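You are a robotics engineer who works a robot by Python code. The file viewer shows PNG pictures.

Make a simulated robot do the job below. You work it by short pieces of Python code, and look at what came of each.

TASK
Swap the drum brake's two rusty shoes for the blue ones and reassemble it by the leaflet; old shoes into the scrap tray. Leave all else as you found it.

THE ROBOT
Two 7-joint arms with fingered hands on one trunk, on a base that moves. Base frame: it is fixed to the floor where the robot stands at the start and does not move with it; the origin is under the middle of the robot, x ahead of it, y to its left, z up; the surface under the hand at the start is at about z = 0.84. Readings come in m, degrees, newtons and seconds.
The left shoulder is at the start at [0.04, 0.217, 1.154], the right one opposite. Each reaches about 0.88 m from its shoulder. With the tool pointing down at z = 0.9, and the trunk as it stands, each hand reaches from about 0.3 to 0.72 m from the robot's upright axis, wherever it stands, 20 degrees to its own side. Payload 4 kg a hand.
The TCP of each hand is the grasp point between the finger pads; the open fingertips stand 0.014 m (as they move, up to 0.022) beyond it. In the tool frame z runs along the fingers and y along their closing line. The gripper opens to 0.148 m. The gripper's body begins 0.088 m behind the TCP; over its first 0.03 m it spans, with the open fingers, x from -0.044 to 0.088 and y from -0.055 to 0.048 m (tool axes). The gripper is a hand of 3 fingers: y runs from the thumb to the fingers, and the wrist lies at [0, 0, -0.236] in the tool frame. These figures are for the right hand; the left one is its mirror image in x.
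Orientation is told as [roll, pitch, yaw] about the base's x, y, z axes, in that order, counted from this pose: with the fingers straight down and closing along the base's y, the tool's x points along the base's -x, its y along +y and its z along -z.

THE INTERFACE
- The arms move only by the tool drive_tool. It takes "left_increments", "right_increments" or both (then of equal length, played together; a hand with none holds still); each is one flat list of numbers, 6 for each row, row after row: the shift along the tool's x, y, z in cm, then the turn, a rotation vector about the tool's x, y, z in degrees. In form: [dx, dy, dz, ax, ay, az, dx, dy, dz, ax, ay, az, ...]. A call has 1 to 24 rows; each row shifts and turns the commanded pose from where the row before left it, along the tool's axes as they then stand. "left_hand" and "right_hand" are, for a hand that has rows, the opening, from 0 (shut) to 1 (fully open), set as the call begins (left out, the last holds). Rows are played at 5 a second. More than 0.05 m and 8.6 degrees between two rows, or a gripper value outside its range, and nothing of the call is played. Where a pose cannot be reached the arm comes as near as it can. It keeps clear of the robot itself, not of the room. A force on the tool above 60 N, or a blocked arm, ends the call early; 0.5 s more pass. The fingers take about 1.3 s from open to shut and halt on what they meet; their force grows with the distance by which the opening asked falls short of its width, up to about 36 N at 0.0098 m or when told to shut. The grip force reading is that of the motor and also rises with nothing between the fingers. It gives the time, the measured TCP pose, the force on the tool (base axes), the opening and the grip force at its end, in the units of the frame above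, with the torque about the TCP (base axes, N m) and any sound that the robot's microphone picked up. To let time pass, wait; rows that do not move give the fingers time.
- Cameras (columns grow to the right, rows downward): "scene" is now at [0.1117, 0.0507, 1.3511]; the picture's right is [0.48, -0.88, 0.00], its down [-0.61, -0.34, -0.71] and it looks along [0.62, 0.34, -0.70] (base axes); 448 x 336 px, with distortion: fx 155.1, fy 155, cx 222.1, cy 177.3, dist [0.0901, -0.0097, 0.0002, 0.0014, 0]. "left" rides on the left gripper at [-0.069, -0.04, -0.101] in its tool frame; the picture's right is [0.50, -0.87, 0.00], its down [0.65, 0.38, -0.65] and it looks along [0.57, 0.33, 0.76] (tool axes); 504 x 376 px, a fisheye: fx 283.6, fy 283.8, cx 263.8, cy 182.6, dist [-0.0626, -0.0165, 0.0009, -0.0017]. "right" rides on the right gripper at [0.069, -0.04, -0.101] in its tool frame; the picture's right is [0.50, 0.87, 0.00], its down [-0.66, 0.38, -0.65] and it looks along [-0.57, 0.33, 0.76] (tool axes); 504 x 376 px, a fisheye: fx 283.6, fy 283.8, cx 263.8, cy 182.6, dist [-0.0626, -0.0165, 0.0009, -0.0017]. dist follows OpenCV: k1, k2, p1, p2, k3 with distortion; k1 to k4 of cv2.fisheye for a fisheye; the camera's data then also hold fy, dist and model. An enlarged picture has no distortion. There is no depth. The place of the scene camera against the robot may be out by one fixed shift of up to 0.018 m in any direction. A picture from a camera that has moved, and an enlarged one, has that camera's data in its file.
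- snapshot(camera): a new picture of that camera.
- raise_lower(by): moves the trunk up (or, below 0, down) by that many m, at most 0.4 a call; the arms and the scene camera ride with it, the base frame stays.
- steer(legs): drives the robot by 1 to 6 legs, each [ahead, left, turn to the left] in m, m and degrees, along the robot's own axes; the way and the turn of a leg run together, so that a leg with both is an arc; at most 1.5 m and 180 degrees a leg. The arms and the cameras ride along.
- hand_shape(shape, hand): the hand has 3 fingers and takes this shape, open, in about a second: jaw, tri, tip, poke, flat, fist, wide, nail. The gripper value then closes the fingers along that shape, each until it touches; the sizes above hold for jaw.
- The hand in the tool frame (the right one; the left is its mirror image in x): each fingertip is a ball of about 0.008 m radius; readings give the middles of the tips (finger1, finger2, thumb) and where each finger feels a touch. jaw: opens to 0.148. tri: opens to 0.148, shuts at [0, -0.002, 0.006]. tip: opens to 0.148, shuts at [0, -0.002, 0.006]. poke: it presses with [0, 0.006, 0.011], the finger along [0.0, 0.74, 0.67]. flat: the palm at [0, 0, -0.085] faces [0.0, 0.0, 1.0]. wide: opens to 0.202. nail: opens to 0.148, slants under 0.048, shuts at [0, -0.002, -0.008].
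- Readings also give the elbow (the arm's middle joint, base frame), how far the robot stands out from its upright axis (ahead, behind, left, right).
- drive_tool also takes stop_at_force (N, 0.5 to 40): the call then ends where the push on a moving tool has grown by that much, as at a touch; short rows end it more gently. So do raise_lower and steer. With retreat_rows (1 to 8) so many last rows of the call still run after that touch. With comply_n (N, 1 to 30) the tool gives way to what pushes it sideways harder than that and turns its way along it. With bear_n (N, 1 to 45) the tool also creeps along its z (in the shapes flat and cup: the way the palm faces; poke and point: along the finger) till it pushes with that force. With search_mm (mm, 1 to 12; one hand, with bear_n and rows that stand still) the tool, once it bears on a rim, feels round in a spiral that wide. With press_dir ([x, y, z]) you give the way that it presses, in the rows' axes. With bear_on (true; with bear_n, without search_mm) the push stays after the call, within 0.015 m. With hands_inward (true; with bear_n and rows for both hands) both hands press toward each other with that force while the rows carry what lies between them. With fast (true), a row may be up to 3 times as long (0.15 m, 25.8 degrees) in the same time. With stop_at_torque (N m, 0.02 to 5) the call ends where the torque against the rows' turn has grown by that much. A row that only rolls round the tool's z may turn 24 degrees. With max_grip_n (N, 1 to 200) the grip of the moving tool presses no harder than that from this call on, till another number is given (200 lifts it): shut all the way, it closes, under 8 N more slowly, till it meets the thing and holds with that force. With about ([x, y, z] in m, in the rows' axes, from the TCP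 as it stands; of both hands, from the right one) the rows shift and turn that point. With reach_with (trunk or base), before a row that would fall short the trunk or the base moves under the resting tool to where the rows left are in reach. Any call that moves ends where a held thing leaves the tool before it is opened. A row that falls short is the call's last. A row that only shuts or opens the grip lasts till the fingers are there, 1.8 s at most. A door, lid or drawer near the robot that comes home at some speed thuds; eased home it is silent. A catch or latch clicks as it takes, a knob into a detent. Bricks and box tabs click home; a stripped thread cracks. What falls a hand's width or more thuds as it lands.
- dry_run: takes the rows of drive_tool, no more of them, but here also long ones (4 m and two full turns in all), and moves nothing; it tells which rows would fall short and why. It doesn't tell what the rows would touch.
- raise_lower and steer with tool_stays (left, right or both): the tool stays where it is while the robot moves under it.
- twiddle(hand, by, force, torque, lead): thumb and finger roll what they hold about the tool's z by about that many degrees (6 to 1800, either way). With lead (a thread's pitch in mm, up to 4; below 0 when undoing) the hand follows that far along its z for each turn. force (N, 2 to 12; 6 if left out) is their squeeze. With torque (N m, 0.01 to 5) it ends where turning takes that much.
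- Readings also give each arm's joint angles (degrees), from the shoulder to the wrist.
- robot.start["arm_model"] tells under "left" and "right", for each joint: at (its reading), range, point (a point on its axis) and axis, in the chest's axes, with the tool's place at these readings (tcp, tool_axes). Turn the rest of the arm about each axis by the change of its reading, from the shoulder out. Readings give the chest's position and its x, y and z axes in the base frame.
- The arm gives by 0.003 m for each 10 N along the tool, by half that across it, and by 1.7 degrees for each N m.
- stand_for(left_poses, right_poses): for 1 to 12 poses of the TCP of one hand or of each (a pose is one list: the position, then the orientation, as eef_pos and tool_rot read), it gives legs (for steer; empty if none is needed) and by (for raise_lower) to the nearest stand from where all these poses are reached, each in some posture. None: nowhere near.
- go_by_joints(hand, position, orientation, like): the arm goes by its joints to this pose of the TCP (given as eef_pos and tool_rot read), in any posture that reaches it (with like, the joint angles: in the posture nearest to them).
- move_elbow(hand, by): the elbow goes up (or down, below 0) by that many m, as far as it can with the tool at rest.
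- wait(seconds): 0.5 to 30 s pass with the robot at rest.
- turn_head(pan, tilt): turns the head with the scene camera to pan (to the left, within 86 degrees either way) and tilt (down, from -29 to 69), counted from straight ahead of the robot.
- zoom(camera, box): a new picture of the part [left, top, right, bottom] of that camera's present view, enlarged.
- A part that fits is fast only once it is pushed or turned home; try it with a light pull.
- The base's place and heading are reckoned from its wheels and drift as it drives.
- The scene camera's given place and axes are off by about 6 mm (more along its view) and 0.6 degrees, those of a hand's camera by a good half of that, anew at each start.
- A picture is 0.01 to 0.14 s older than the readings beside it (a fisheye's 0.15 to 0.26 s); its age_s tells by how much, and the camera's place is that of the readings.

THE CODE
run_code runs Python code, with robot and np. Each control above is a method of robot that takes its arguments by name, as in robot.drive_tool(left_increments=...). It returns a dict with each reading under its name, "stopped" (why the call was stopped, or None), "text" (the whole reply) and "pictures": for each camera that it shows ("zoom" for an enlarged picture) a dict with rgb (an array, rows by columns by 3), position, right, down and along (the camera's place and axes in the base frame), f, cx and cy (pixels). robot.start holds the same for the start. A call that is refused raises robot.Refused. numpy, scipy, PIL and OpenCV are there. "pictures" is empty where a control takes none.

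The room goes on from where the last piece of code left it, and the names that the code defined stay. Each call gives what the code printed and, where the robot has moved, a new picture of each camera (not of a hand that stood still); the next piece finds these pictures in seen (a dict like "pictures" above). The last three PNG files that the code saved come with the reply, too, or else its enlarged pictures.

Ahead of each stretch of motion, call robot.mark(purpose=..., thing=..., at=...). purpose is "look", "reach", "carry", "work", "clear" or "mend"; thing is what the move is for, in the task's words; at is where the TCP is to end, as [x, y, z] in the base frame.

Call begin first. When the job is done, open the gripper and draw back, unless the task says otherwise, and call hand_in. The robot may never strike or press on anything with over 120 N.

Request:
begin()

```text
The code runs in /workdir/runs/start0.
t: 0.0
left_eef_pos: [0.402, 0.485, 1.1932]
left_tool_rot: [-0.1, 0.0, -0.1]
left_ft_force: [-0.3, 0.2, -0.2]
left_moment: [-0.03, 0.01, -0.03]
left_width: 0.1479
left_gripper_force: 0.0
left_shape: jaw
left_fingertips: [[-0.0716, 0.0417, 0.0064], [0.0711, 0.0416, 0.0061], [-0.0002, -0.0821, 0.0059]]
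left_joint angles: [-10.5, 136.2, 7.9, 83.4, -79.4, 108.8, -123.8]
left_elbow: [0.119, 0.4667, 1.4079]
right_eef_pos: [0.445, 0.081, 1.1616]
right_tool_rot: [0.0, 0.1, 0.0]
right_ft_force: [-0.9, -0.3, 0.2]
right_moment: [0.0, -0.02, 0.01]
right_width: 0.1479
right_gripper_force: 0.0
right_shape: jaw
right_fingertips: [[0.0706, 0.041, 0.0059], [-0.0714, 0.0404, 0.0064], [0.0001, -0.0817, 0.006]]
right_joint angles: [121.6, -0.8, -90.3, 73.4, -100.9, 121.0, 124.9]
right_elbow: [0.3489, -0.1814, 1.3447]
trunk travel left (down, up): [-0.325, 0.181]
robot x, y, heading: [-0.0035, -0.0032, 0.0]
stands out: [0.528, 0.276, 0.552, 0.276]
chest position: [0.0056, 0.0022, 1.154]
chest axes: [[1.0, 0.0, -0.0038], [0.0, 1.0, -0.0021], [0.0038, 0.0021, 1.0]]
head pan, tilt: [29.0, 44.4]
at 0 s; pictures: scene, right, left
```

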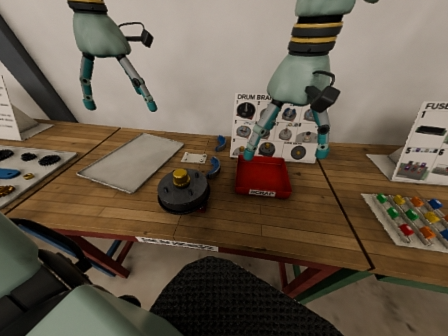

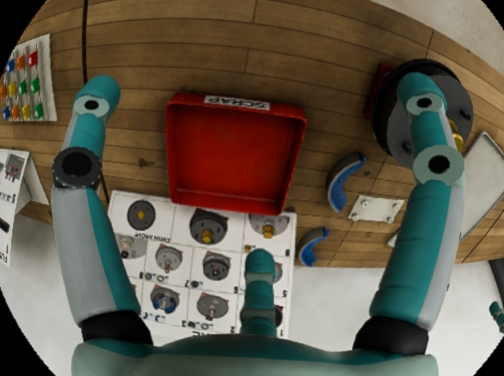

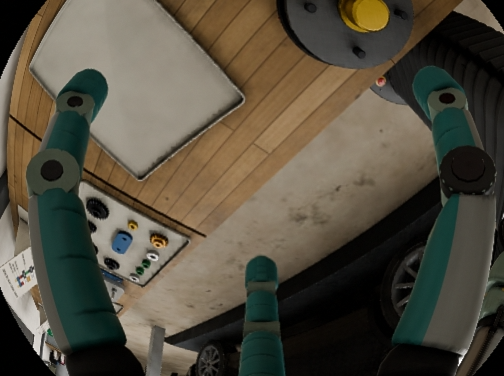

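```python
from PIL import Image
import os
print(os.getcwd())
print(robot.start.keys())
for k,v in robot.start['pictures'].items():
    print(k,{kk:(vv if kk!='rgb' else vv.shape) for kk,vv in v.items()})
print(robot.start['arm_model'])
z=robot.zoom(camera='scene',box=[225,85,335,170])
print(z['text'])
z=robot.zoom(camera='scene',box=[145,125,245,225])
z=robot.zoom(camera='right',box=[95,180,305,345])
```

```text
/workdir/runs/start0
dict_keys(['stopped', 'text', 't', 'left_eef_pos', 'left_tool_rot', 'left_ft_force', 'left_moment', 'left_width', 'left_gripper_force', 'left_shape', 'left_fingertips', 'left_joint angles', 'left_elbow', 'right_eef_pos', 'right_tool_rot', 'right_ft_force', 'right_moment', 'right_width', 'right_gripper_force', 'right_shape', 'right_fingertips', 'right_joint angles', 'right_elbow', 'trunk travel left (down, up)', 'robot x, y, heading', 'stands out', 'chest position', 'chest axes', 'head pan, tilt', 'pictures', 'arm_model'])
scene {'position': array([0.1117, 0.0507, 1.3511]), 'right': array([ 0.4842, -0.875 ,  0.    ]), 'down': array([-0.6144, -0.34  , -0.7119]), 'along': array([ 0.6229,  0.3447, -0.7023]), 'f': 155.1, 'cx': 222.1, 'cy': 177.3, 'fy': 155.0, 'dist': array([ 0.0901, -0.0097,  0.0002,  0.0014,  0.    ]), 'model': 'radial', 'age_s': 0.042, 'rgb': (336, 448, 3)}
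right {'position': array([0.376 , 0.0414, 1.2619]), 'right': array([-0.4978,  0.8673,  0.002 ]), 'down': array([0.6577, 0.3759, 0.6528]), 'along': array([ 0.5654,  0.3262, -0.7576]), 'f': 283.6, 'cx': 263.8, 'cy': 182.6, 'fy': 283.8, 'dist': array([-0.0626, -0.0165,  0.0009, -0.0017]), 'model': 'fisheye', 'age_s': 0.227, 'rgb': (376, 504, 3)}
left {'position': array([0.4705, 0.445 , 1.2921]), 'right': array([-0.4991, -0.8665,  0.0024]), 'down': array([-0.653 ,  0.3779,  0.6563]), 'along': array([-0.5696,  0.326 , -0.7545]), 'f': 283.6, 'cx': 263.8, 'cy': 182.6, 'fy': 283.8, 'dist': array([-0.0626, -0.0165,  0.0009, -0.0017]), 'model': 'fisheye', 'age_s': 0.166, 'rgb': (376, 504, 3)}
{'left': {'at': [-10.52, 136.23, 7.94, 83.44, -79.35, 108.83, -123.78], 'range': [[-66.0, 170.0], [-23.0, 147.0], [-147.0, 147.0], [2.0, 144.0], [-164.0, 164.0], [-164.0, 164.0], [-172.0, 172.0]], 'point': [[0.0356, 0.1439, 0.0013], [0.0356, 0.2141, 0.0014], [0.0497, 0.2897, 0.0794], [0.1125, 0.4632, 0.259], [0.2019, 0.4823, 0.2804], [0.3907, 0.4785, 0.2801], [0.3911, 0.4787, 0.2251]], 'axis': [[0.0, -1.0, -0.0021], [0.9839, 0.0004, -0.1789], [-0.1292, -0.6902, -0.712], [0.0135, 0.7167, -0.6972], [-0.9998, 0.0201, 0.0014], [-0.4852, 0.7179, 0.4992], [-0.0068, -0.0033, 1.0]], 'slides': [False, False, False, False, False, False, False], 'tcp': [0.3923, 0.4793, 0.0445], 'tool_axes': [[-1.0, -0.0004, -0.0068], [-0.0005, 1.0, 0.0033], [0.0068, 0.0033, -1.0]]}, 'right': {'at': [121.57, -0.81, -90.28, 73.36, -100.91, 121.01, 124.9], 'range': [[-66.0, 170.0], [-23.0, 147.0], [-147.0, 147.0], [2.0, 144.0], [-164.0, 164.0], [-164.0, 164.0], [-172.0, 172.0]], 'point': [[0.0356, -0.1489, 0.0006], [0.0356, -0.219, 0.0005], [0.1287, -0.2176, 0.0582], [0.3457, -0.1842, 0.1926], [0.3911, -0.107, 0.2205], [0.4353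, 0.0747, 0.2473], [0.4356, 0.0749, 0.1923]], 'axis': [[0.0, -1.0, -0.0021], [0.5268, 0.0018, -0.85], [0.8499, 0.013, 0.5268], [-0.5269, 0.003, 0.8499], [0.2343, 0.9618, 0.1418], [-0.4912, 0.7134, -0.4998], [0.0058, 0.0045, -1.0]], 'slides': [False, False, False, False, False, False, False], 'tcp': [0.4367, 0.0757, 0.0116], 'tool_axes': [[-1.0, 0.002, -0.0058], [0.0019, 1.0, 0.0045], [0.0058, 0.0045, -1.0]]}}
4.02 times; it has an f, cx and cy of its own
at 0 s; pictures: 002_zoom.png, 003_zoom.png, 004_zoom.png
```

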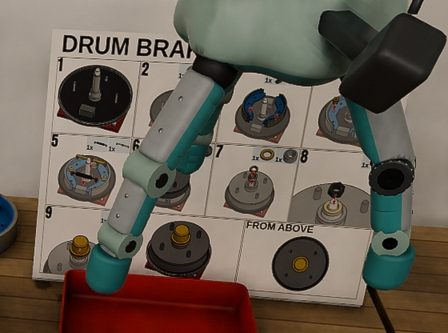

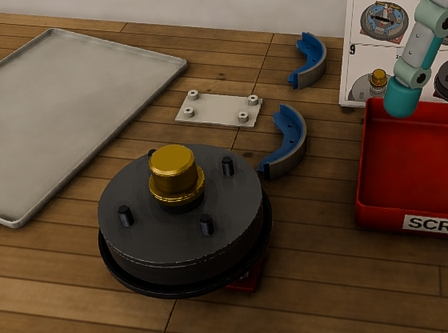

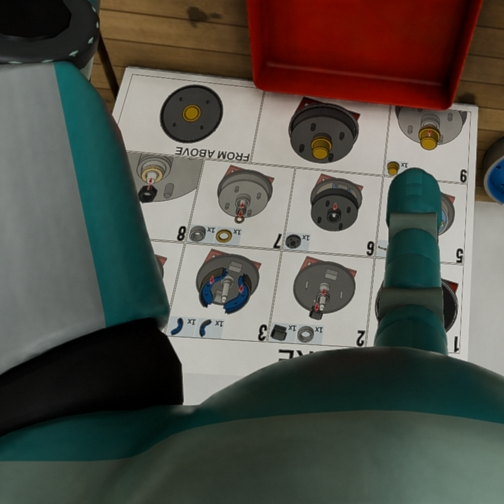

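```python
import cv2
def mosaic(ims,cols,name,scale=1):
    h=max(i.shape[0] for i in ims); w=max(i.shape[1] for i in ims)
    rows=(len(ims)+cols-1)//cols
    M=np.zeros((rows*h,cols*w,3),np.uint8)
    for k,i in enumerate(ims):
        r,c=divmod(k,cols); M[r*h:r*h+i.shape[0],c*w:c*w+i.shape[1]]=i
    if scale!=1: M=cv2.resize(M,None,fx=scale,fy=scale,interpolation=cv2.INTER_CUBIC)
    Image.fromarray(M).save(name)
def Z(cam,box):
    return robot.zoom(camera=cam,box=[int(b) for b in box])['pictures']['zoom']
def gam(im,g=0.7):
    return (255*(im/255.)**g).astype(np.uint8)
ims=[]
for box in [[215,245,299,329],[145,245,229,329],[100,190,184,274],[180,200,264,284]]:
    z=Z('right',box); ims.append(gam(z['rgb'][::-1,::-1]))
mosaic(ims,2,'a.png',1.5)
ims=[]
for box in [[230,90,304,146],[262,95,336,151],[228,120,302,176]]:
    z=Z('scene',box); ims.append(gam(z['rgb']))
mosaic(ims,2,'b.png',2)
```

```text
at 0 s; pictures: a.png, b.png
```

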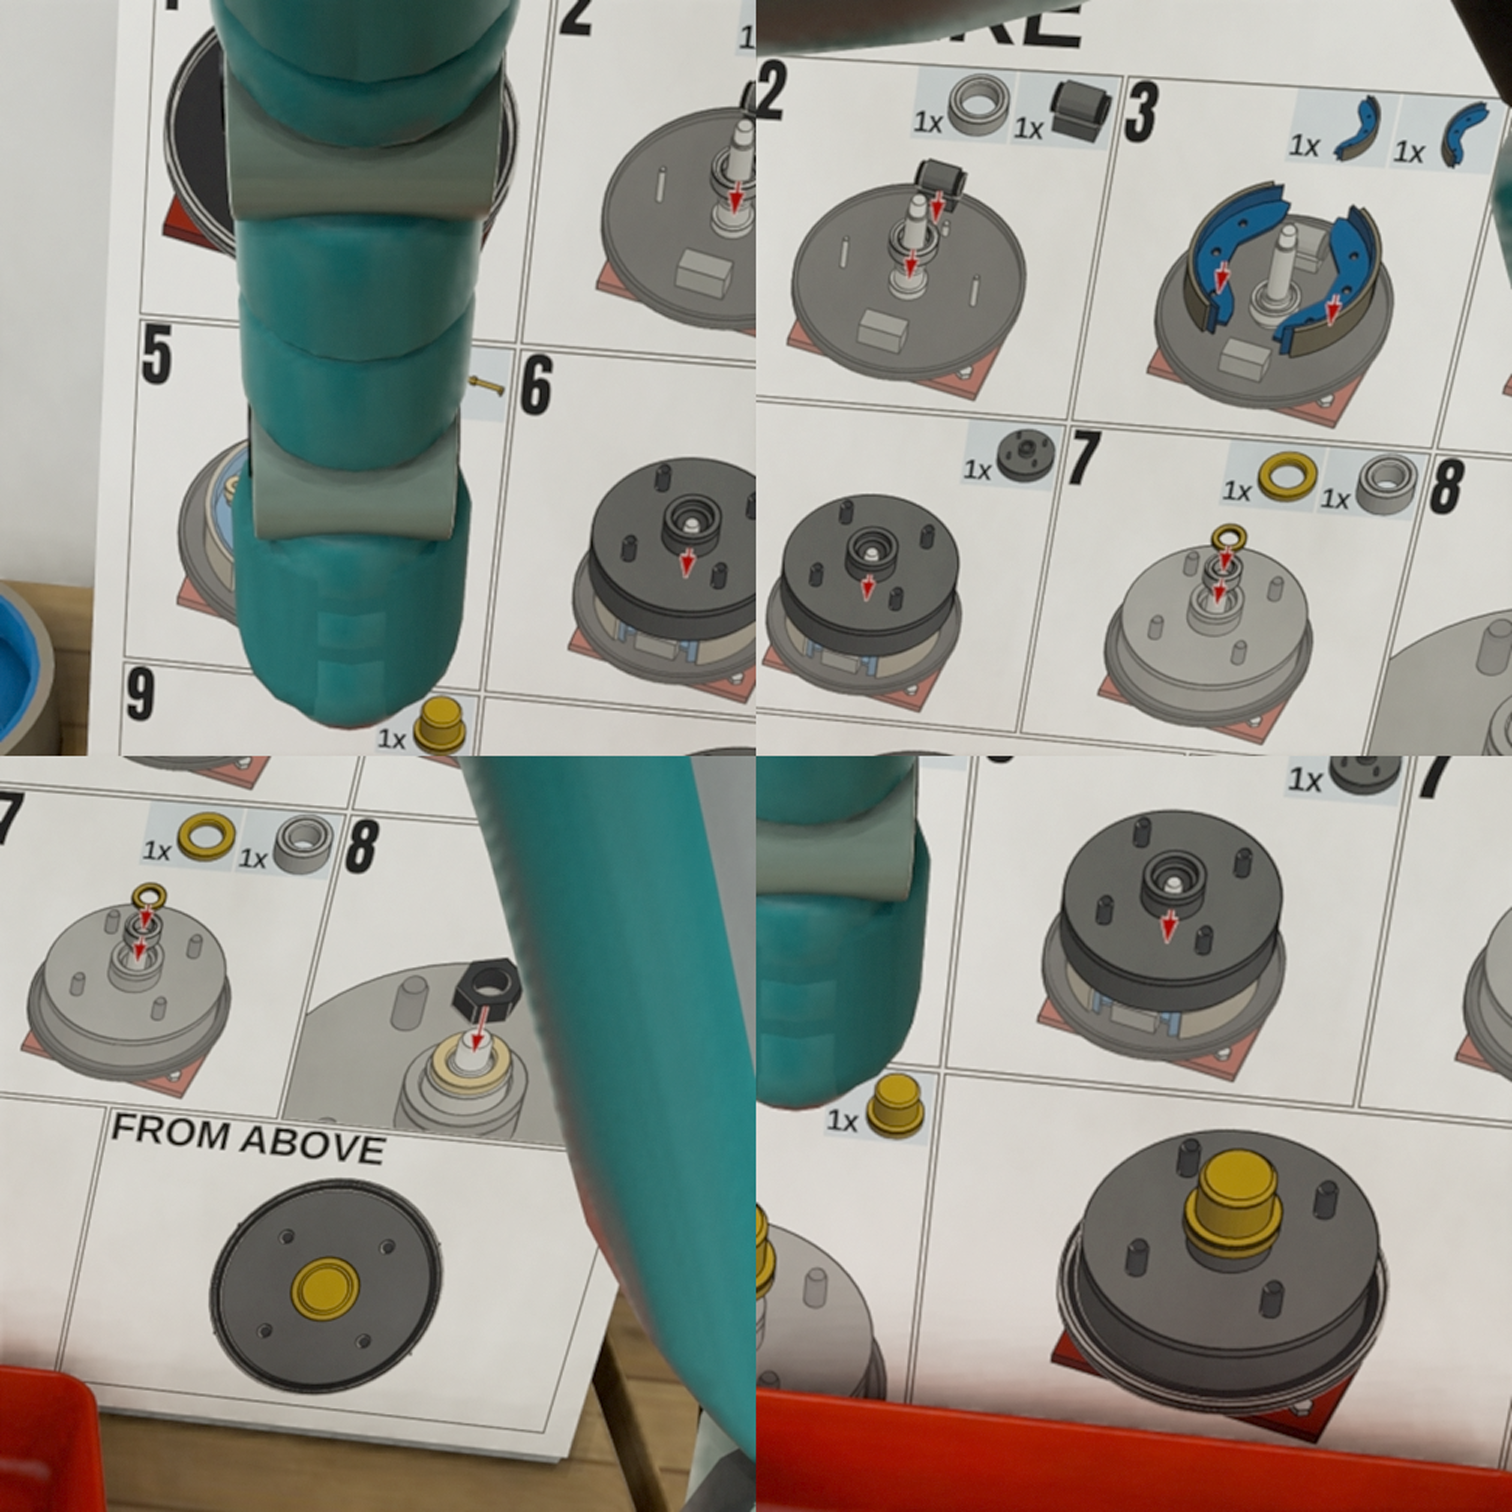

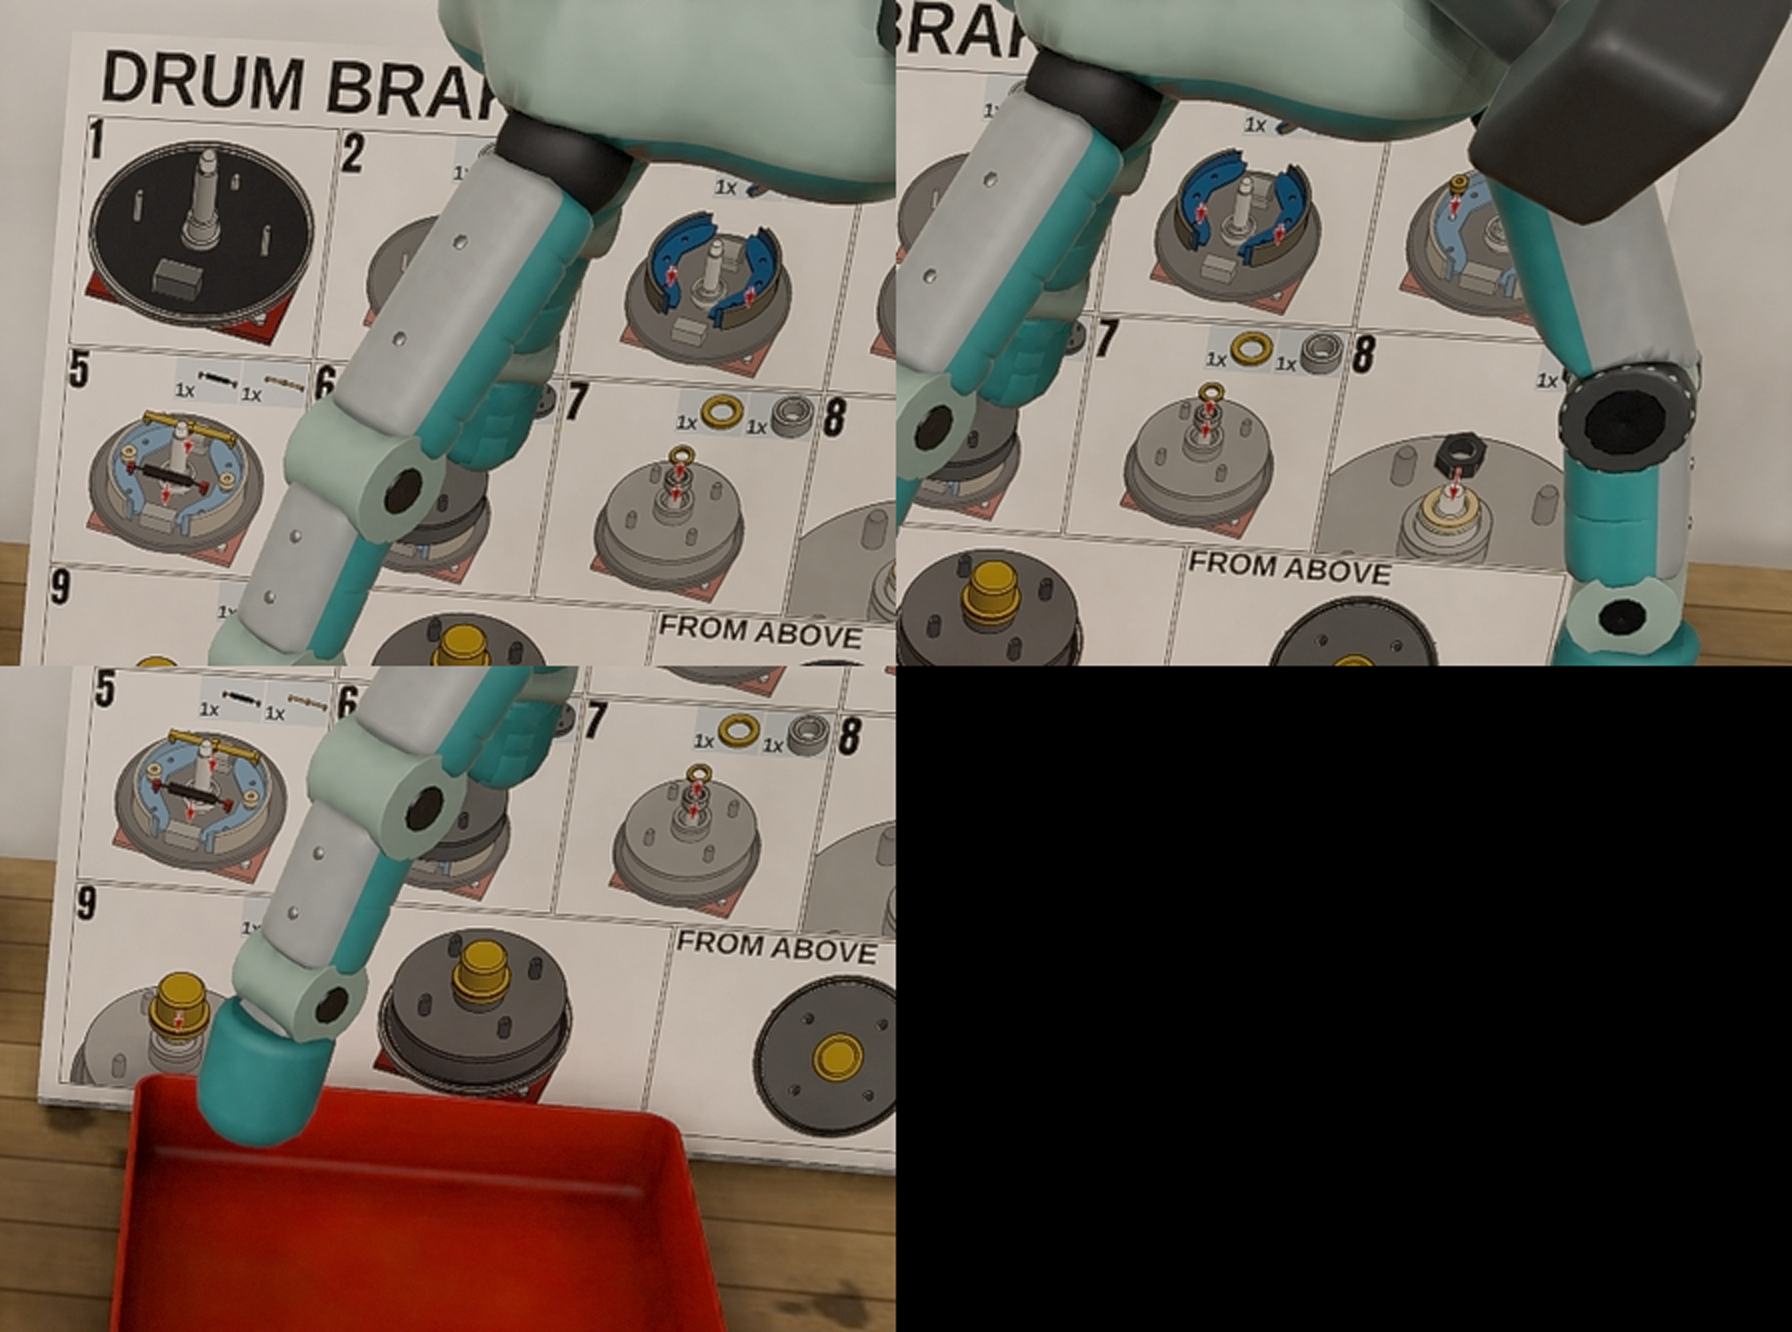

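```python
def ray(p,u,v):
    x=(u-p['cx'])/p['f']; y=(v-p['cy'])/p.get('fy',p['f'])
    m=p.get('model')
    if m=='fisheye' and 'dist' in p:
        q=cv2.fisheye.undistortPoints(np.array([[[x,y]]],float),np.eye(3),np.array(p['dist'],float)[:4])[0,0]; x,y=q
    elif m=='radial' and 'dist' in p:
        q=cv2.undistortPointsIter(np.array([[[x,y]]],float),np.eye(3),np.array(p['dist'],float),None,None,(3,50,1e-9))[0,0]; x,y=q
    d=x*np.array(p['right'])+y*np.array(p['down'])+np.array(p['along'])
    return np.array(p['position'],float),d/np.linalg.norm(d)
def onz(p,u,v,z):
    o,d=ray(p,u,v); return o+d*(z-o[2])/d[2]
def proj(p,X):
    X=np.atleast_2d(np.array(X,float))-np.array(p['position'])
    c=np.stack([X@np.array(p['right']),X@np.array(p['down']),X@np.array(p['along'])],1)
    x=c[:,0]/c[:,2]; y=c[:,1]/c[:,2]
    m=p.get('model')
    if m=='fisheye' and 'dist' in p:
        r=np.hypot(c[:,0],c[:,1]); th=np.arctan2(r,c[:,2]); k=p['dist']
        td=th*(1+k[0]*th**2+k[1]*th**4+k[2]*th**6+k[3]*th**8)
        x=c[:,0]/np.maximum(r,1e-9)*td; y=c[:,1]/np.maximum(r,1e-9)*td
    elif m=='radial' and 'dist' in p:
        k1,k2,p1,p2,k3=p['dist']; r2=x*x+y*y; s=1+k1*r2+k2*r2**2+k3*r2**3
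        x,y=x*s+2*p1*x*y+p2*(r2+2*x*x), y*s+p1*(r2+2*y*y)+2*p2*x*y
    return np.stack([p['cx']+p['f']*x,p['cy']+p.get('fy',p['f'])*y],1)
def tri(obs):
    A=np.zeros((3,3));b=np.zeros(3);rs=[]
    for p,u,v in obs:
        o,d=ray(p,u,v);M=np.eye(3)-np.outer(d,d);A+=M;b+=M@o;rs.append((o,M))
    X=np.linalg.solve(A,b)
    return X,[round(float(np.linalg.norm(M@(X-o))),4) for o,M in rs]
np.set_printoptions(precision=4,suppress=True,linewidth=160)
zs1=Z('scene',[150,155,225,220]); zs2=Z('scene',[170,125,245,181])
zl=Z('left',[270,0,420,100]); zr=Z('right',[290,140,420,275]); zr2=Z('right',[355,50,490,190])
for z in [zs1,zs2,zl,zr,zr2]: print({k:(v if k!='rgb' else v.shape) for k,v in z.items()})
mosaic([gam(zs1['rgb']),gam(zs2['rgb'])],2,'a.png',2)
mosaic([gam(zl['rgb']),gam(zr['rgb']),gam(zr2['rgb'])],2,'b.png',1.5)
```

```text
{'position': array([0.1117, 0.0507, 1.3511]), 'right': array([ 0.4842, -0.875 ,  0.    ]), 'down': array([-0.6144, -0.34  , -0.7119]), 'along': array([ 0.6229,  0.3447, -0.7023]), 'f': 797.7, 'cx': 398.8, 'cy': 114.6, 'age_s': 0.042, 'rgb': (333, 448, 3)}
{'position': array([0.1117, 0.0507, 1.3511]), 'right': array([ 0.4842, -0.875 ,  0.    ]), 'down': array([-0.6144, -0.34  , -0.7119]), 'along': array([ 0.6229,  0.3447, -0.7023]), 'f': 929.7, 'cx': 310.3, 'cy': 310.5, 'age_s': 0.042, 'rgb': (333, 448, 3)}
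{'position': array([0.4705, 0.445 , 1.2921]), 'right': array([-0.4991, -0.8665,  0.0024]), 'down': array([-0.653 ,  0.3779,  0.6563]), 'along': array([-0.5696,  0.326 , -0.7545]), 'f': 628.3, 'cx': -14.4, 'cy': 649.2, 'age_s': 0.166, 'rgb': (504, 504, 3)}
{'position': array([0.376 , 0.0414, 1.2619]), 'right': array([-0.4978,  0.8673,  0.002 ]), 'down': array([0.6577, 0.3759, 0.6528]), 'along': array([ 0.5654,  0.3262, -0.7576]), 'f': 876.6, 'cx': -81.7, 'cy': 155.0, 'age_s': 0.227, 'rgb': (504, 504, 3)}
{'position': array([0.376 , 0.0414, 1.2619]), 'right': array([-0.4978,  0.8673,  0.002 ]), 'down': array([0.6577, 0.3759, 0.6528]), 'along': array([ 0.5654,  0.3262, -0.7576]), 'f': 491.2, 'cx': -165.0, 'cy': 438.8, 'age_s': 0.227, 'rgb': (504, 504, 3)}
at 0 s; pictures: a.png, b.png
```

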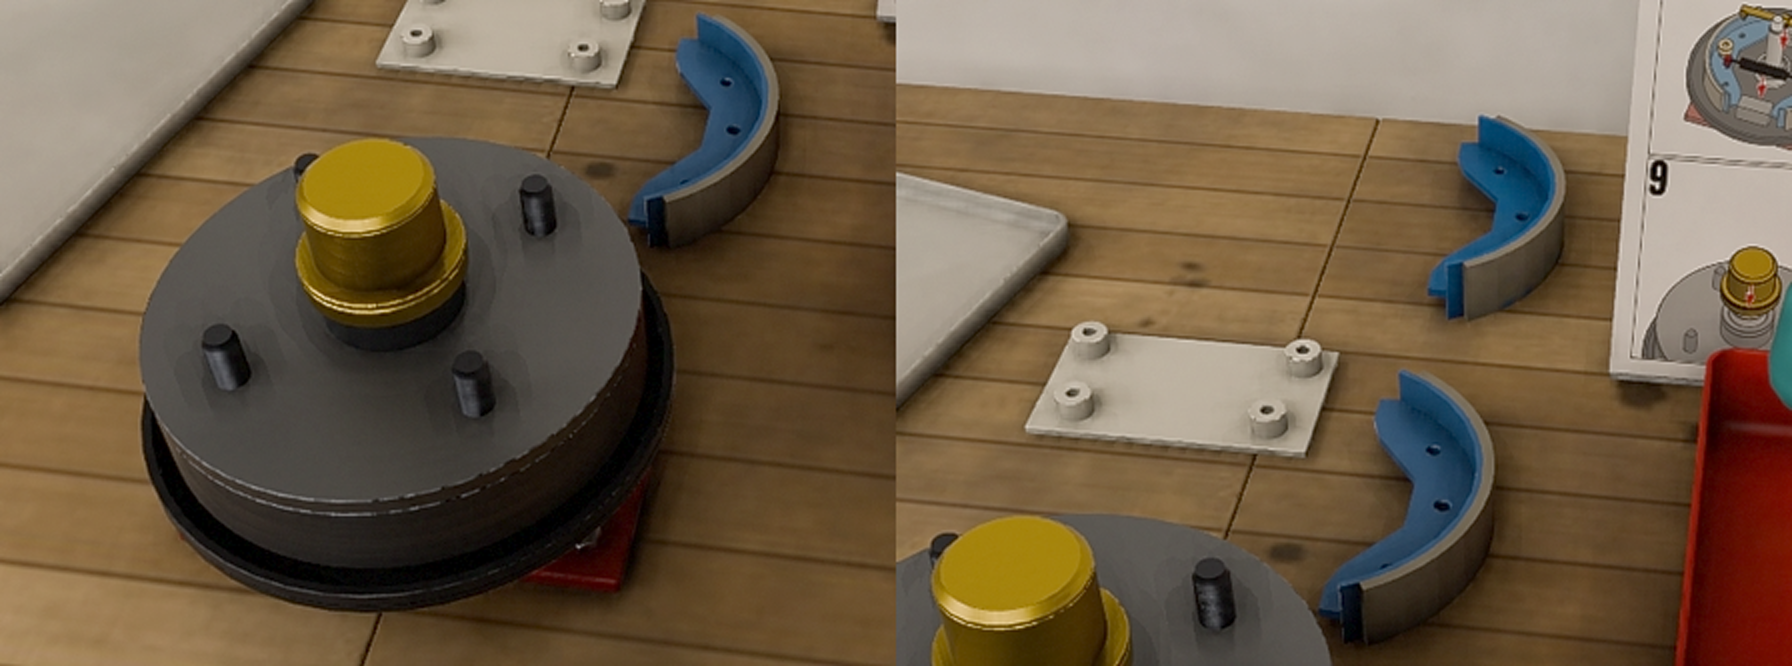

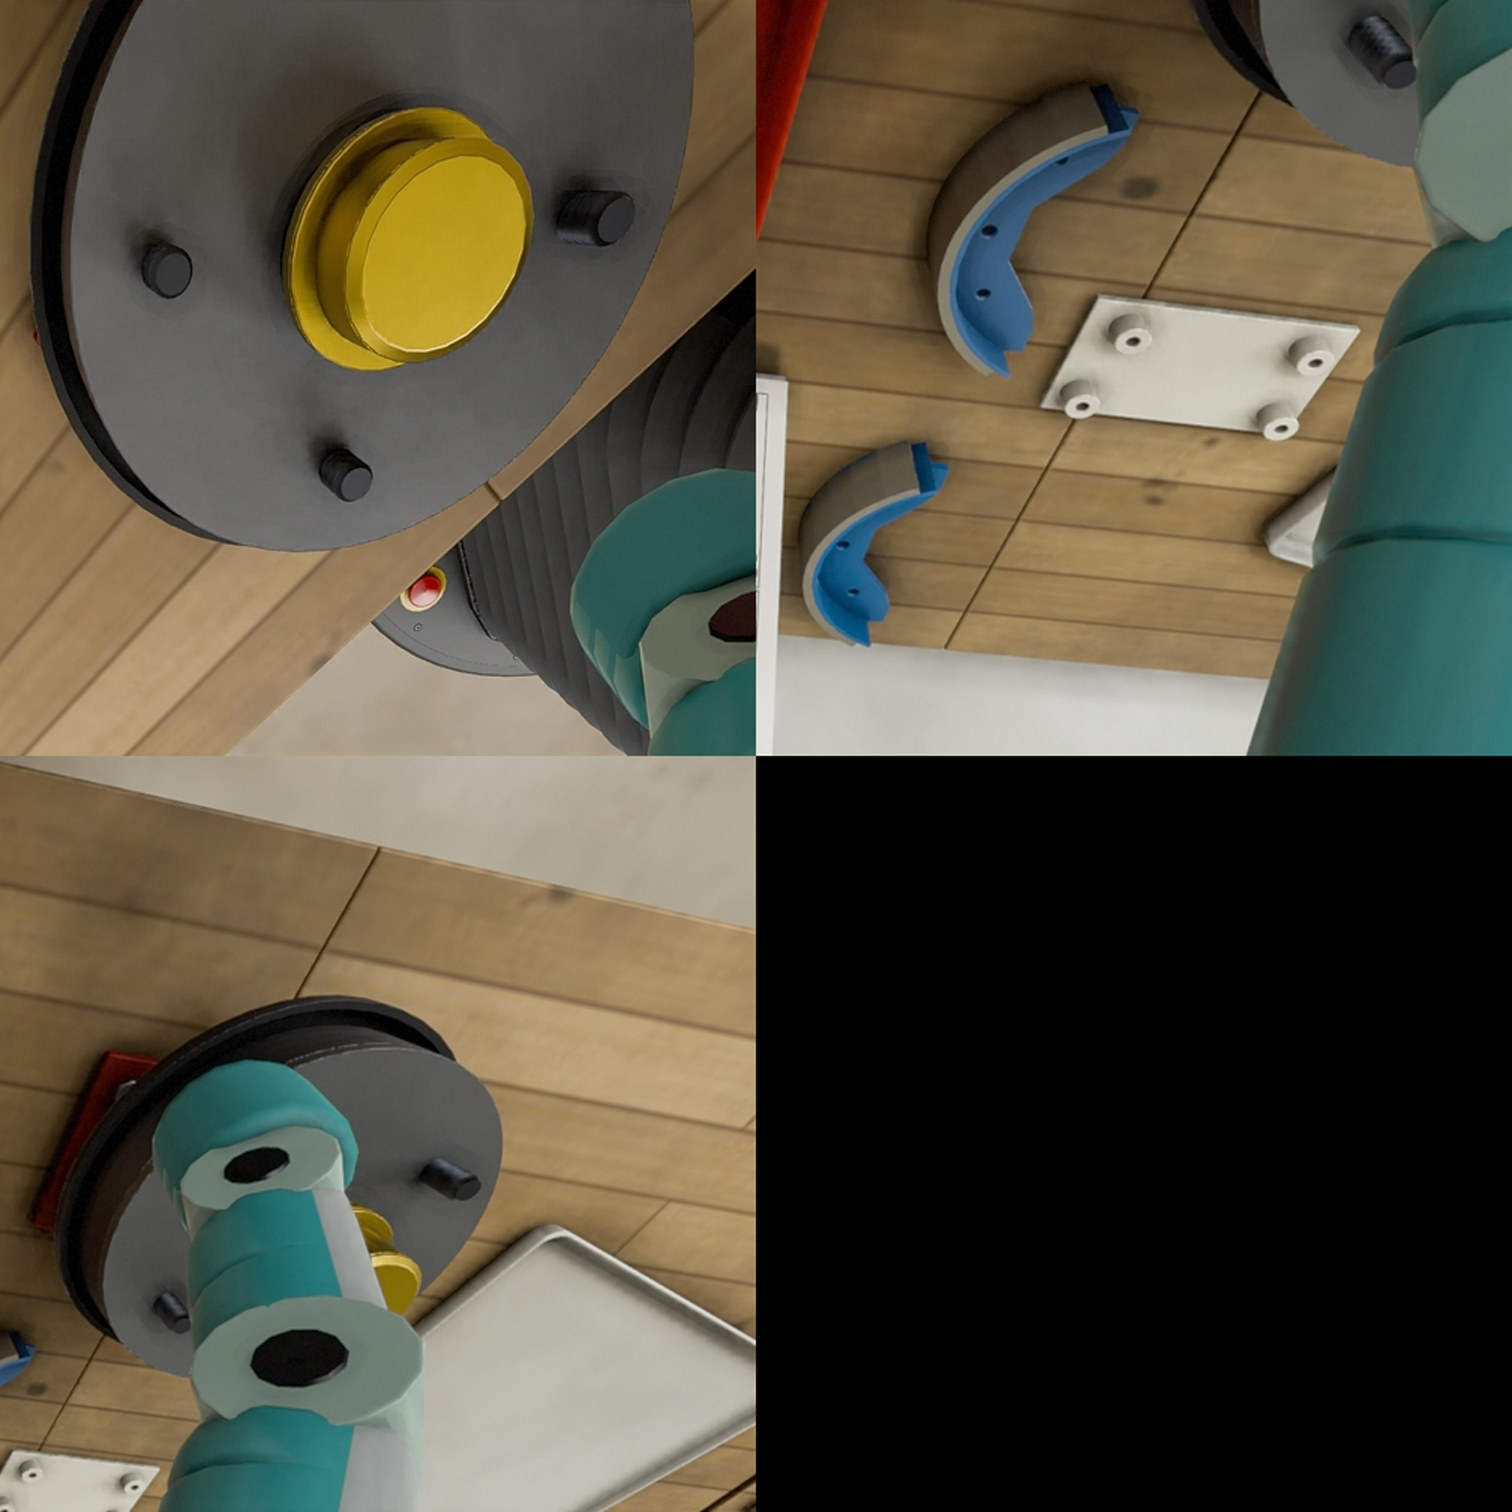

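```python
print('cap',tri([(zs1,367/2,180/2),(zl,440/1.5,252/1.5)]))
for a,b in [((219,335),(351,482)),((469,361),(612,217)),((307,163),(171,272))]:
    print('stud',tri([(zs1,a[0]/2,a[1]/2),(zl,b[0]/1.5,b[1]/1.5)]))
print('studR',tri([(zs1,535/2,186/2),(zr,(1399-756)/1.5,73/1.5)]))
for a,b in [((1090,331),(1281,428)),((1303,350),(1082,406)),((1073,393),(1316,361)),((1267,410),(1132,341))]:
    print('sock',tri([(zs2,(a[0]-896)/2,a[1]/2),(zr,(b[0]-756)/1.5,b[1]/1.5)]))
for a,b in [((1027,430),(1359,327)),((1305,453),(1098,296))]:
    print('plate',tri([(zs2,(a[0]-896)/2,a[1]/2),(zr,(b[0]-756)/1.5,b[1]/1.5)]))
for a,b in [((1433,450),(983,293)),((1442,505),(990,231)),((1385,567),(1063,161)),((1499,171),(853,593)),((1522,216),(843,545))]:
    print('hole',tri([(zs2,(a[0]-896)/2,a[1]/2),(zr,(b[0]-756)/1.5,b[1]/1.5)]))
S=robot.start['pictures']['scene']
def ortho(p,z,x0,x1,y0,y1,res=0.001,grid=0.05):
    # top-down picture: up = +x, left = +y
    xs=np.arange(x1,x0,-res); ys=np.arange(y1,y0,-res)
    X,Y=np.meshgrid(xs,ys,indexing='ij')
    P=np.stack([X.ravel(),Y.ravel(),np.full(X.size,z)],1)
    uv=proj(p,P).astype(np.float32)
    im=cv2.remap(p['rgb'],uv[:,0].reshape(X.shape),uv[:,1].reshape(X.shape),cv2.INTER_CUBIC)
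    im=gam(im).copy()
    if grid:
        for x in np.arange(np.ceil(x0/grid)*grid,x1,grid):
            r=int(round((x1-x)/res)); cv2.line(im,(0,r),(8,r),(255,255,0),1); cv2.putText(im,'%.3f'%x,(10,r+4),0,0.35,(255,255,0),1)
            for y in np.arange(np.ceil(y0/grid)*grid,y1,grid):
                c=int(round((y1-y)/res)); cv2.drawMarker(im,(c,r),(0,255,255),cv2.MARKER_CROSS,5,1)
        for y in np.arange(np.ceil(y0/grid)*grid,y1,grid):
            c=int(round((y1-y)/res)); cv2.line(im,(c,0),(c,8),(255,255,0),1); cv2.putText(im,'%.3f'%y,(c-15,20),0,0.35,(255,255,0),1)
    return im
zs3=Z('scene',[60,80,330,282])
Image.fromarray(ortho(zs3,0.84,0.05,0.95,-0.15,1.05,0.001)).save('a.png')
```

```text
cap (array([0.3887, 0.3578, 0.9914]), [0.0087, 0.0087])
stud (array([0.3325, 0.3838, 0.9534]), [0.0078, 0.0078])
stud (array([0.364 , 0.3036, 0.9557]), [0.0086, 0.0086])
stud (array([0.4131, 0.4149, 0.9541]), [0.0092, 0.0092])
studR (array([0.4542, 0.3545, 0.9315]), [0.0018, 0.0018])
sock (array([0.6593, 0.5897, 0.8168]), [0.0014, 0.0014])
sock (array([0.7004, 0.4935, 0.8128]), [0.0018, 0.0018])
sock (array([0.6146, 0.5639, 0.8187]), [0.0015, 0.0015])
sock (array([0.6518, 0.4808, 0.8143]), [0.0019, 0.0019])
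plate (array([0.5936, 0.5767, 0.8069]), [0.0013, 0.0013])
plate (array([0.643 , 0.4545, 0.8049]), [0.0024, 0.0024])
hole (array([0.6621, 0.3969, 0.8157]), [0.0026, 0.0026])
hole (array([0.6286, 0.3723, 0.819 ]), [0.0025, 0.0025])
hole (array([0.5814, 0.3719, 0.8211]), [0.0023, 0.0023])
hole (array([0.9061, 0.5011, 0.8007]), [0.0014, 0.0014])
hole (array([0.865 , 0.4635, 0.8055]), [0.0019, 0.0019])
at 0 s; pictures: a.png
```

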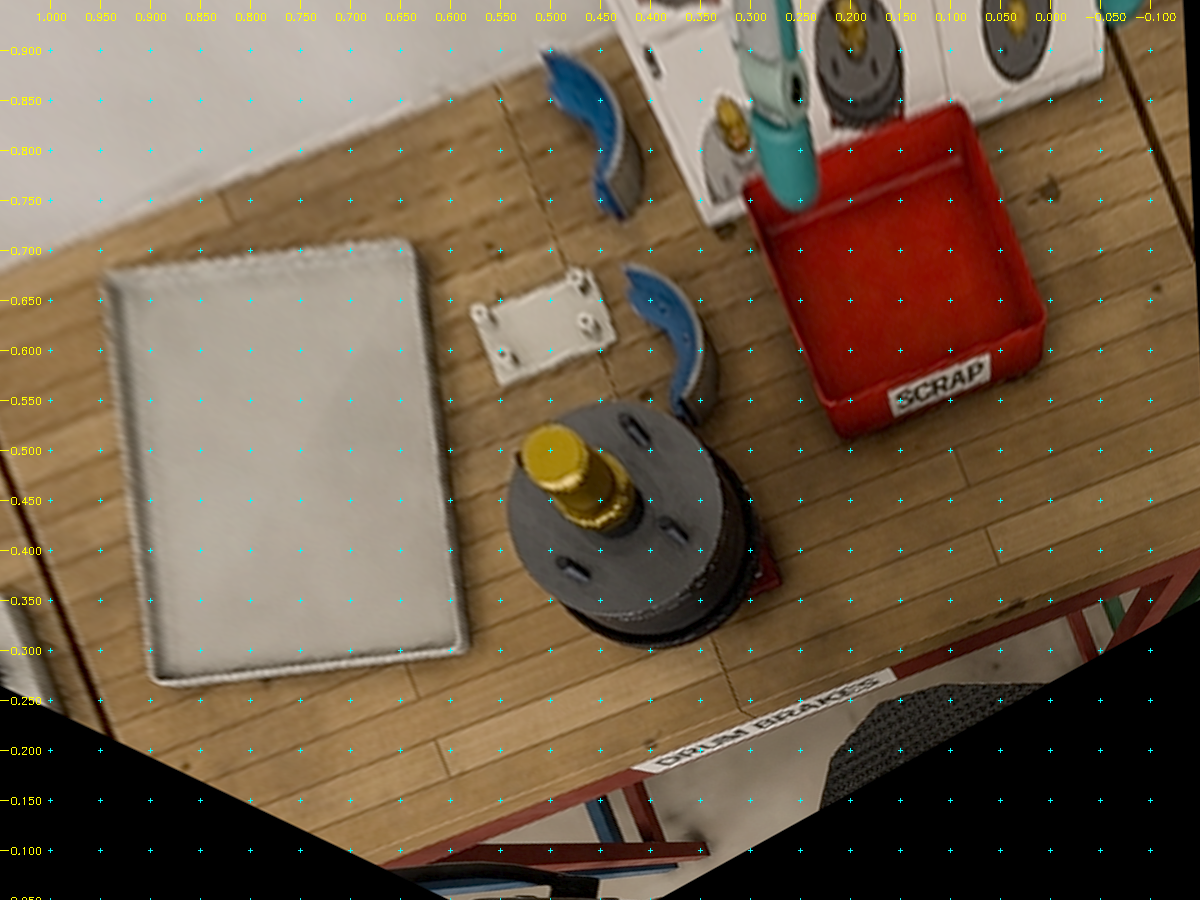

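```python
from scipy.spatial.transform import Rotation as Rot
R0=np.diag([-1.,1,-1])
def Rof(rpy): return Rot.from_euler('xyz',rpy,degrees=True).as_matrix()@R0
def rpyof(R): return Rot.from_matrix(R@R0.T).as_euler('xyz',degrees=True)
st=robot.start
def tips(r,h): return np.array(r[h+'_eef_pos'])+np.array(r[h+'_fingertips'])@Rof(r[h+'_tool_rot']).T
def draw(p,pts,im=None,col=(255,0,255),sc=1,r=None):
    if im is None:
        im=gam(p['rgb']).copy()
        if sc!=1: im=cv2.resize(im,None,fx=sc,fy=sc,interpolation=cv2.INTER_CUBIC)
    for X,q in zip(np.atleast_2d(pts),proj(p,pts)):
        q=(q+0.5)*sc-0.5
        if not np.all(np.abs(q)<1e4): continue
        cv2.drawMarker(im,(int(round(q[0])),int(round(q[1]))),col,cv2.MARKER_CROSS,9,1)
    return im
def sphere_pts(p,X,r):
    d=X-p['position']; d/=np.linalg.norm(d); a=np.cross(d,[0.3,0.5,0.8]); a/=np.linalg.norm(a); b=np.cross(d,a)
    t=np.linspace(0,2*np.pi,40)[:,None]; return X+r*(np.cos(t)*a+np.sin(t)*b)
def poly(p,pts,im,col=(255,0,255),sc=1,closed=False):
    q=(proj(p,pts)+0.5)*sc-0.5
    cv2.polylines(im,[np.round(np.clip(q,-1e4,1e4)*16).astype(np.int32)],closed,col,1,cv2.LINE_AA,4); return im
ims=[]; ZT={}
for h in ['left','right']:
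    T=tips(st,h)
    for cam in ['scene',h]:
        P=st['pictures'][cam]
        for k,X in enumerate(T):
            u,v=proj(P,X)[0]; w=37 if cam=='scene' else 42; hh=28 if cam=='scene' else 42
            z=Z(cam,[u-w,v-hh,u+w,v+hh]); ZT[(h,cam,k)]=z
            im=draw(z,X); poly(z,sphere_pts(z,X,0.008),im)
            c=proj(z,X)[0].astype(int); 
            m=np.zeros((300,300,3),np.uint8); s=im[max(c[1]-150,0):c[1]+150,max(c[0]-150,0):c[0]+150]; m[:s.shape[0],:s.shape[1]]=s
            ims.append(m)
mosaic(ims,3,'a.png',1.2)
for name,poses in [('brake',[[0.39,0.36,0.9,0,0,20]]),('holder',[[0.39,0.36,0.9,0,0,20],[0.63,0.5,0.87,0,0,20],[0.45,0.7,0.87,0,0,20]]),('far',[[0.82,0.45,0.87,0,0,20]]),('all',[[0.39,0.36,0.9,0,0,20],[0.82,0.45,0.87,0,0,20]])]:
    for h in ['left','right']:
        try:
            r=robot.stand_for(**{h+'_poses':poses}); print(name,h,r['text'])
        except Exception as e: print(name,h,e)
```

```text
brake left legs: []
by: 0.0
brake right legs: [[0.0, 0.225, 0.0]]
by: 0.0
holder left legs: [[0.075, 0.15, 0.0], [0.0, 0.0, -15.0]]
by: -0.2
holder right legs: [[-0.075, 0.375, 0.0], [0.0, 0.0, 60.0]]
by: -0.1
far left legs: [[0.15, 0.075, 0.0], [0.0, 0.0, -60.0]]
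by: -0.2
far right legs: [[0.075, 0.225, 0.0], [0.0, 0.0, 90.0]]
by: -0.2
all left legs: [[0.15, 0.075, 0.0], [0.0, 0.0, -60.0]]
by: -0.2
all right legs: None
by: None
at 0 s; pictures: scene, a.png
```

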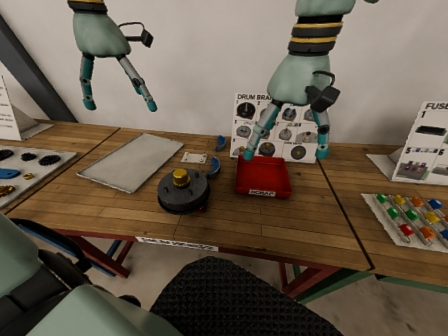

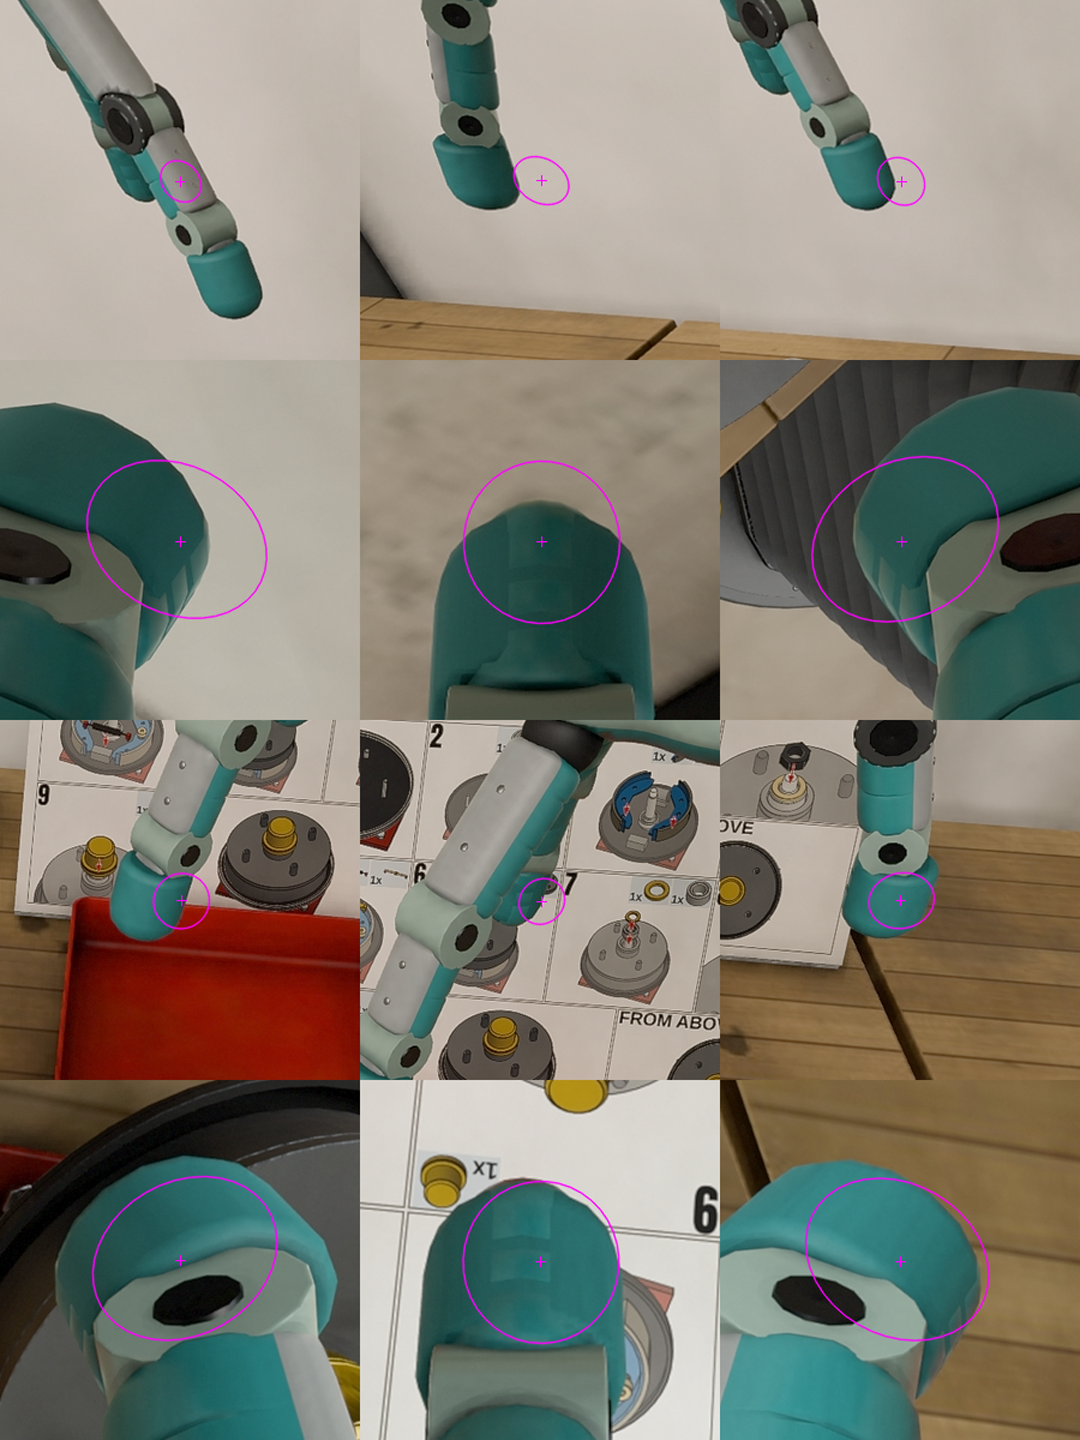

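```python
from scipy.optimize import least_squares
CAL={'scene':np.zeros(6),'left':np.zeros(6),'right':np.zeros(6)}   # shift (m) and rotvec (rad) in camera axes
def corr(p,cam,c=None):
    c=CAL[cam] if c is None else c
    A=np.stack([p['right'],p['down'],p['along']],1)
    U,_,Vt=np.linalg.svd(A); A=U@Vt
    B=A@Rot.from_rotvec(c[3:]).as_matrix()
    q=dict(p); q['position']=np.array(p['position'])+A@c[:3]; q['right'],q['down'],q['along']=B.T
    return q
def bundle(obs,known={},cams=('scene','left','right'),prior=None,verbose=True):
    # obs: (name,cam,pic,u,v,sigma_px)
    names=sorted({o[0] for o in obs if o[0] not in known})
    X0=[tri([(corr(o[2],o[1]),o[3],o[4]) for o in obs if o[0]==n])[0] for n in names]
    sig={'scene':np.array([.012,.012,.014,.008,.008,.008]),'left':np.array([.003,.003,.004,.005,.005,.005]),'right':np.array([.003,.003,.004,.005,.005,.005])}
    def unpack(x):
        C=dict(CAL); C.update({c:x[6*i:6*i+6] for i,c in enumerate(cams)})
        P=dict(known); P.update({n:x[6*len(cams)+3*i:6*len(cams)+3*i+3] for i,n in enumerate(names)}); return C,P
    def res(x):
        C,P=unpack(x); r=[]
        for n,cam,p,u,v,s in obs: r+=list((proj(corr(p,cam,C[cam]),P[n])[0]-[u,v])/s)
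        for c in cams: r+=list(C[c]/sig[c])
        if prior: r+=list(prior(C,P))
        return np.array(r)
    x0=np.concatenate([CAL[c] for c in cams]+X0)
    s=least_squares(res,x0,x_scale=0.01); C,P=unpack(s.x)
    cov=np.linalg.inv(s.jac.T@s.jac); sd=np.sqrt(np.diag(cov))
    if verbose:
        for i,c in enumerate(cams): print(c,C[c][:3]*1000,np.degrees(C[c][3:]),'sd',np.round(sd[6*i:6*i+3]*1000,1))
        for i,n in enumerate(names): print(n,P[n],'sd',np.round(sd[6*len(cams)+3*i:6*len(cams)+3*i+3]*1000,1))
        print('res',np.round(np.hypot(*s.fun[:2*len(obs)].reshape(-1,2).T),1))
    return C,P
obs=[];known={}
offs={('left',0):(-47,1),('left',1):(-55,2),('left',2):(-38,5),('right',0):(-34,9),('right',1):(-20,2),('right',2):(-14,8)}
for (h,k),o in offs.items():
    X=tips(st,h)[k]; z=ZT[(h,'scene',k)]; q=proj(z,X)[0]+np.array(o)/1.2
    known[h+str(k)]=X; obs.append((h+str(k),'scene',z,q[0],q[1],4))
def pair(n,*a):
    for cam,p,u,v in a: obs.append((n,cam,p,u,v,1.0))
pair('cap',('scene',zs1,367/2,180/2),('left',zl,440/1.5,252/1.5))
for i,(a,b) in enumerate([((219,335),(351,482)),((469,361),(612,217)),((307,163),(171,272))]):
    pair('stud%d'%i,('scene',zs1,a[0]/2,a[1]/2),('left',zl,b[0]/1.5,b[1]/1.5))
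pair('stud0',('right',zr2,467/1.5,(1190-756)/1.5))
pair('stud3',('scene',zs1,535/2,186/2),('right',zr,(1399-756)/1.5,73/1.5))
for i,(a,b) in enumerate([((1090,331),(1281,428)),((1303,350),(1082,406)),((1073,393),(1316,361)),((1267,410),(1132,341)),((1027,430),(1359,327)),((1305,453),(1098,296)),((1433,450),(983,293)),((1442,505),(990,231)),((1499,171),(853,593)),((1522,216),(843,545)),((1378,119),(945,648))]):
    pair('p%02d'%i,('scene',zs2,(a[0]-896)/2,a[1]/2),('right',zr,(b[0]-756)/1.5,b[1]/1.5))
pair('edge',('left',zl,487/1.5,484/1.5),('right',zr2,380/1.5,(848-756)/1.5))
C,P=bundle(obs,known)
```

```text
scene [ 9.0755 -1.8789 10.8382] [0.4186 0.2599 0.1512] sd [2.3 1.7 1.6]
left [ 0.2991 -1.8295  1.0198] [-0.4975  0.123   0.4415] sd [2.8 2.1 2.4]
right [2.1347 0.2782 1.8045] [-0.4009  0.1105 -0.2675] sd [2.3 1.9 2.6]
cap [0.3932 0.3528 0.9949] sd [1.8 2.  2.4]
edge [0.2564 0.3042 0.8384] sd [1.8 2.1 4.1]
p00 [0.6317 0.5399 0.8612] sd [5.5 6.6 6.1]
p01 [0.6677 0.451  0.8593] sd [6.5 5.9 6.6]
p02 [0.5924 0.5183 0.8609] sd [4.7 5.9 5.7]
p03 [0.6254 0.4414 0.8581] sd [5.4 5.2 6. ]
p04 [0.5737 0.5307 0.8494] sd [4.5 5.9 5.8]
p05 [0.6181 0.4181 0.8487] sd [5.3 4.9 6.1]
p06 [0.6348 0.3651 0.8593] sd [5.8 4.4 6.2]
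p07 [0.6057 0.3438 0.8603] sd [5.1 3.9 5.8]
p08 [0.8398 0.4479 0.8605] sd [13.   8.9  9.7]
p09 [0.8058 0.4163 0.8625] sd [11.7  7.8  9.2]
p10 [0.8726 0.5395 0.8482] sd [13.7 11.  10.1]
stud0 [0.3386 0.3793 0.9582] sd [1.7 2.1 2.7]
stud1 [0.3682 0.2994 0.9602] sd [1.8 1.8 2.7]
stud2 [0.4176 0.4089 0.9591] sd [1.9 2.3 2.7]
stud3 [0.4482 0.3311 0.9574] sd [2.5 2.5 3.2]
res [1.6 0.1 1.3 0.8 0.8 0.5 0.6 0.3 1.4 2.6 0.  0.  1.  0.5 1.7 0.1 0.1 0.2 0.2 0.1 0.1 0.2 0.2 0.  0.  0.1 0.1 0.4 0.3 0.2 0.1 0.2 0.1 0.5 0.4 0.3 0.2 0.1 0.1
 2.3 1.7]
at 0 s; pictures: none, as the robot has not moved
```

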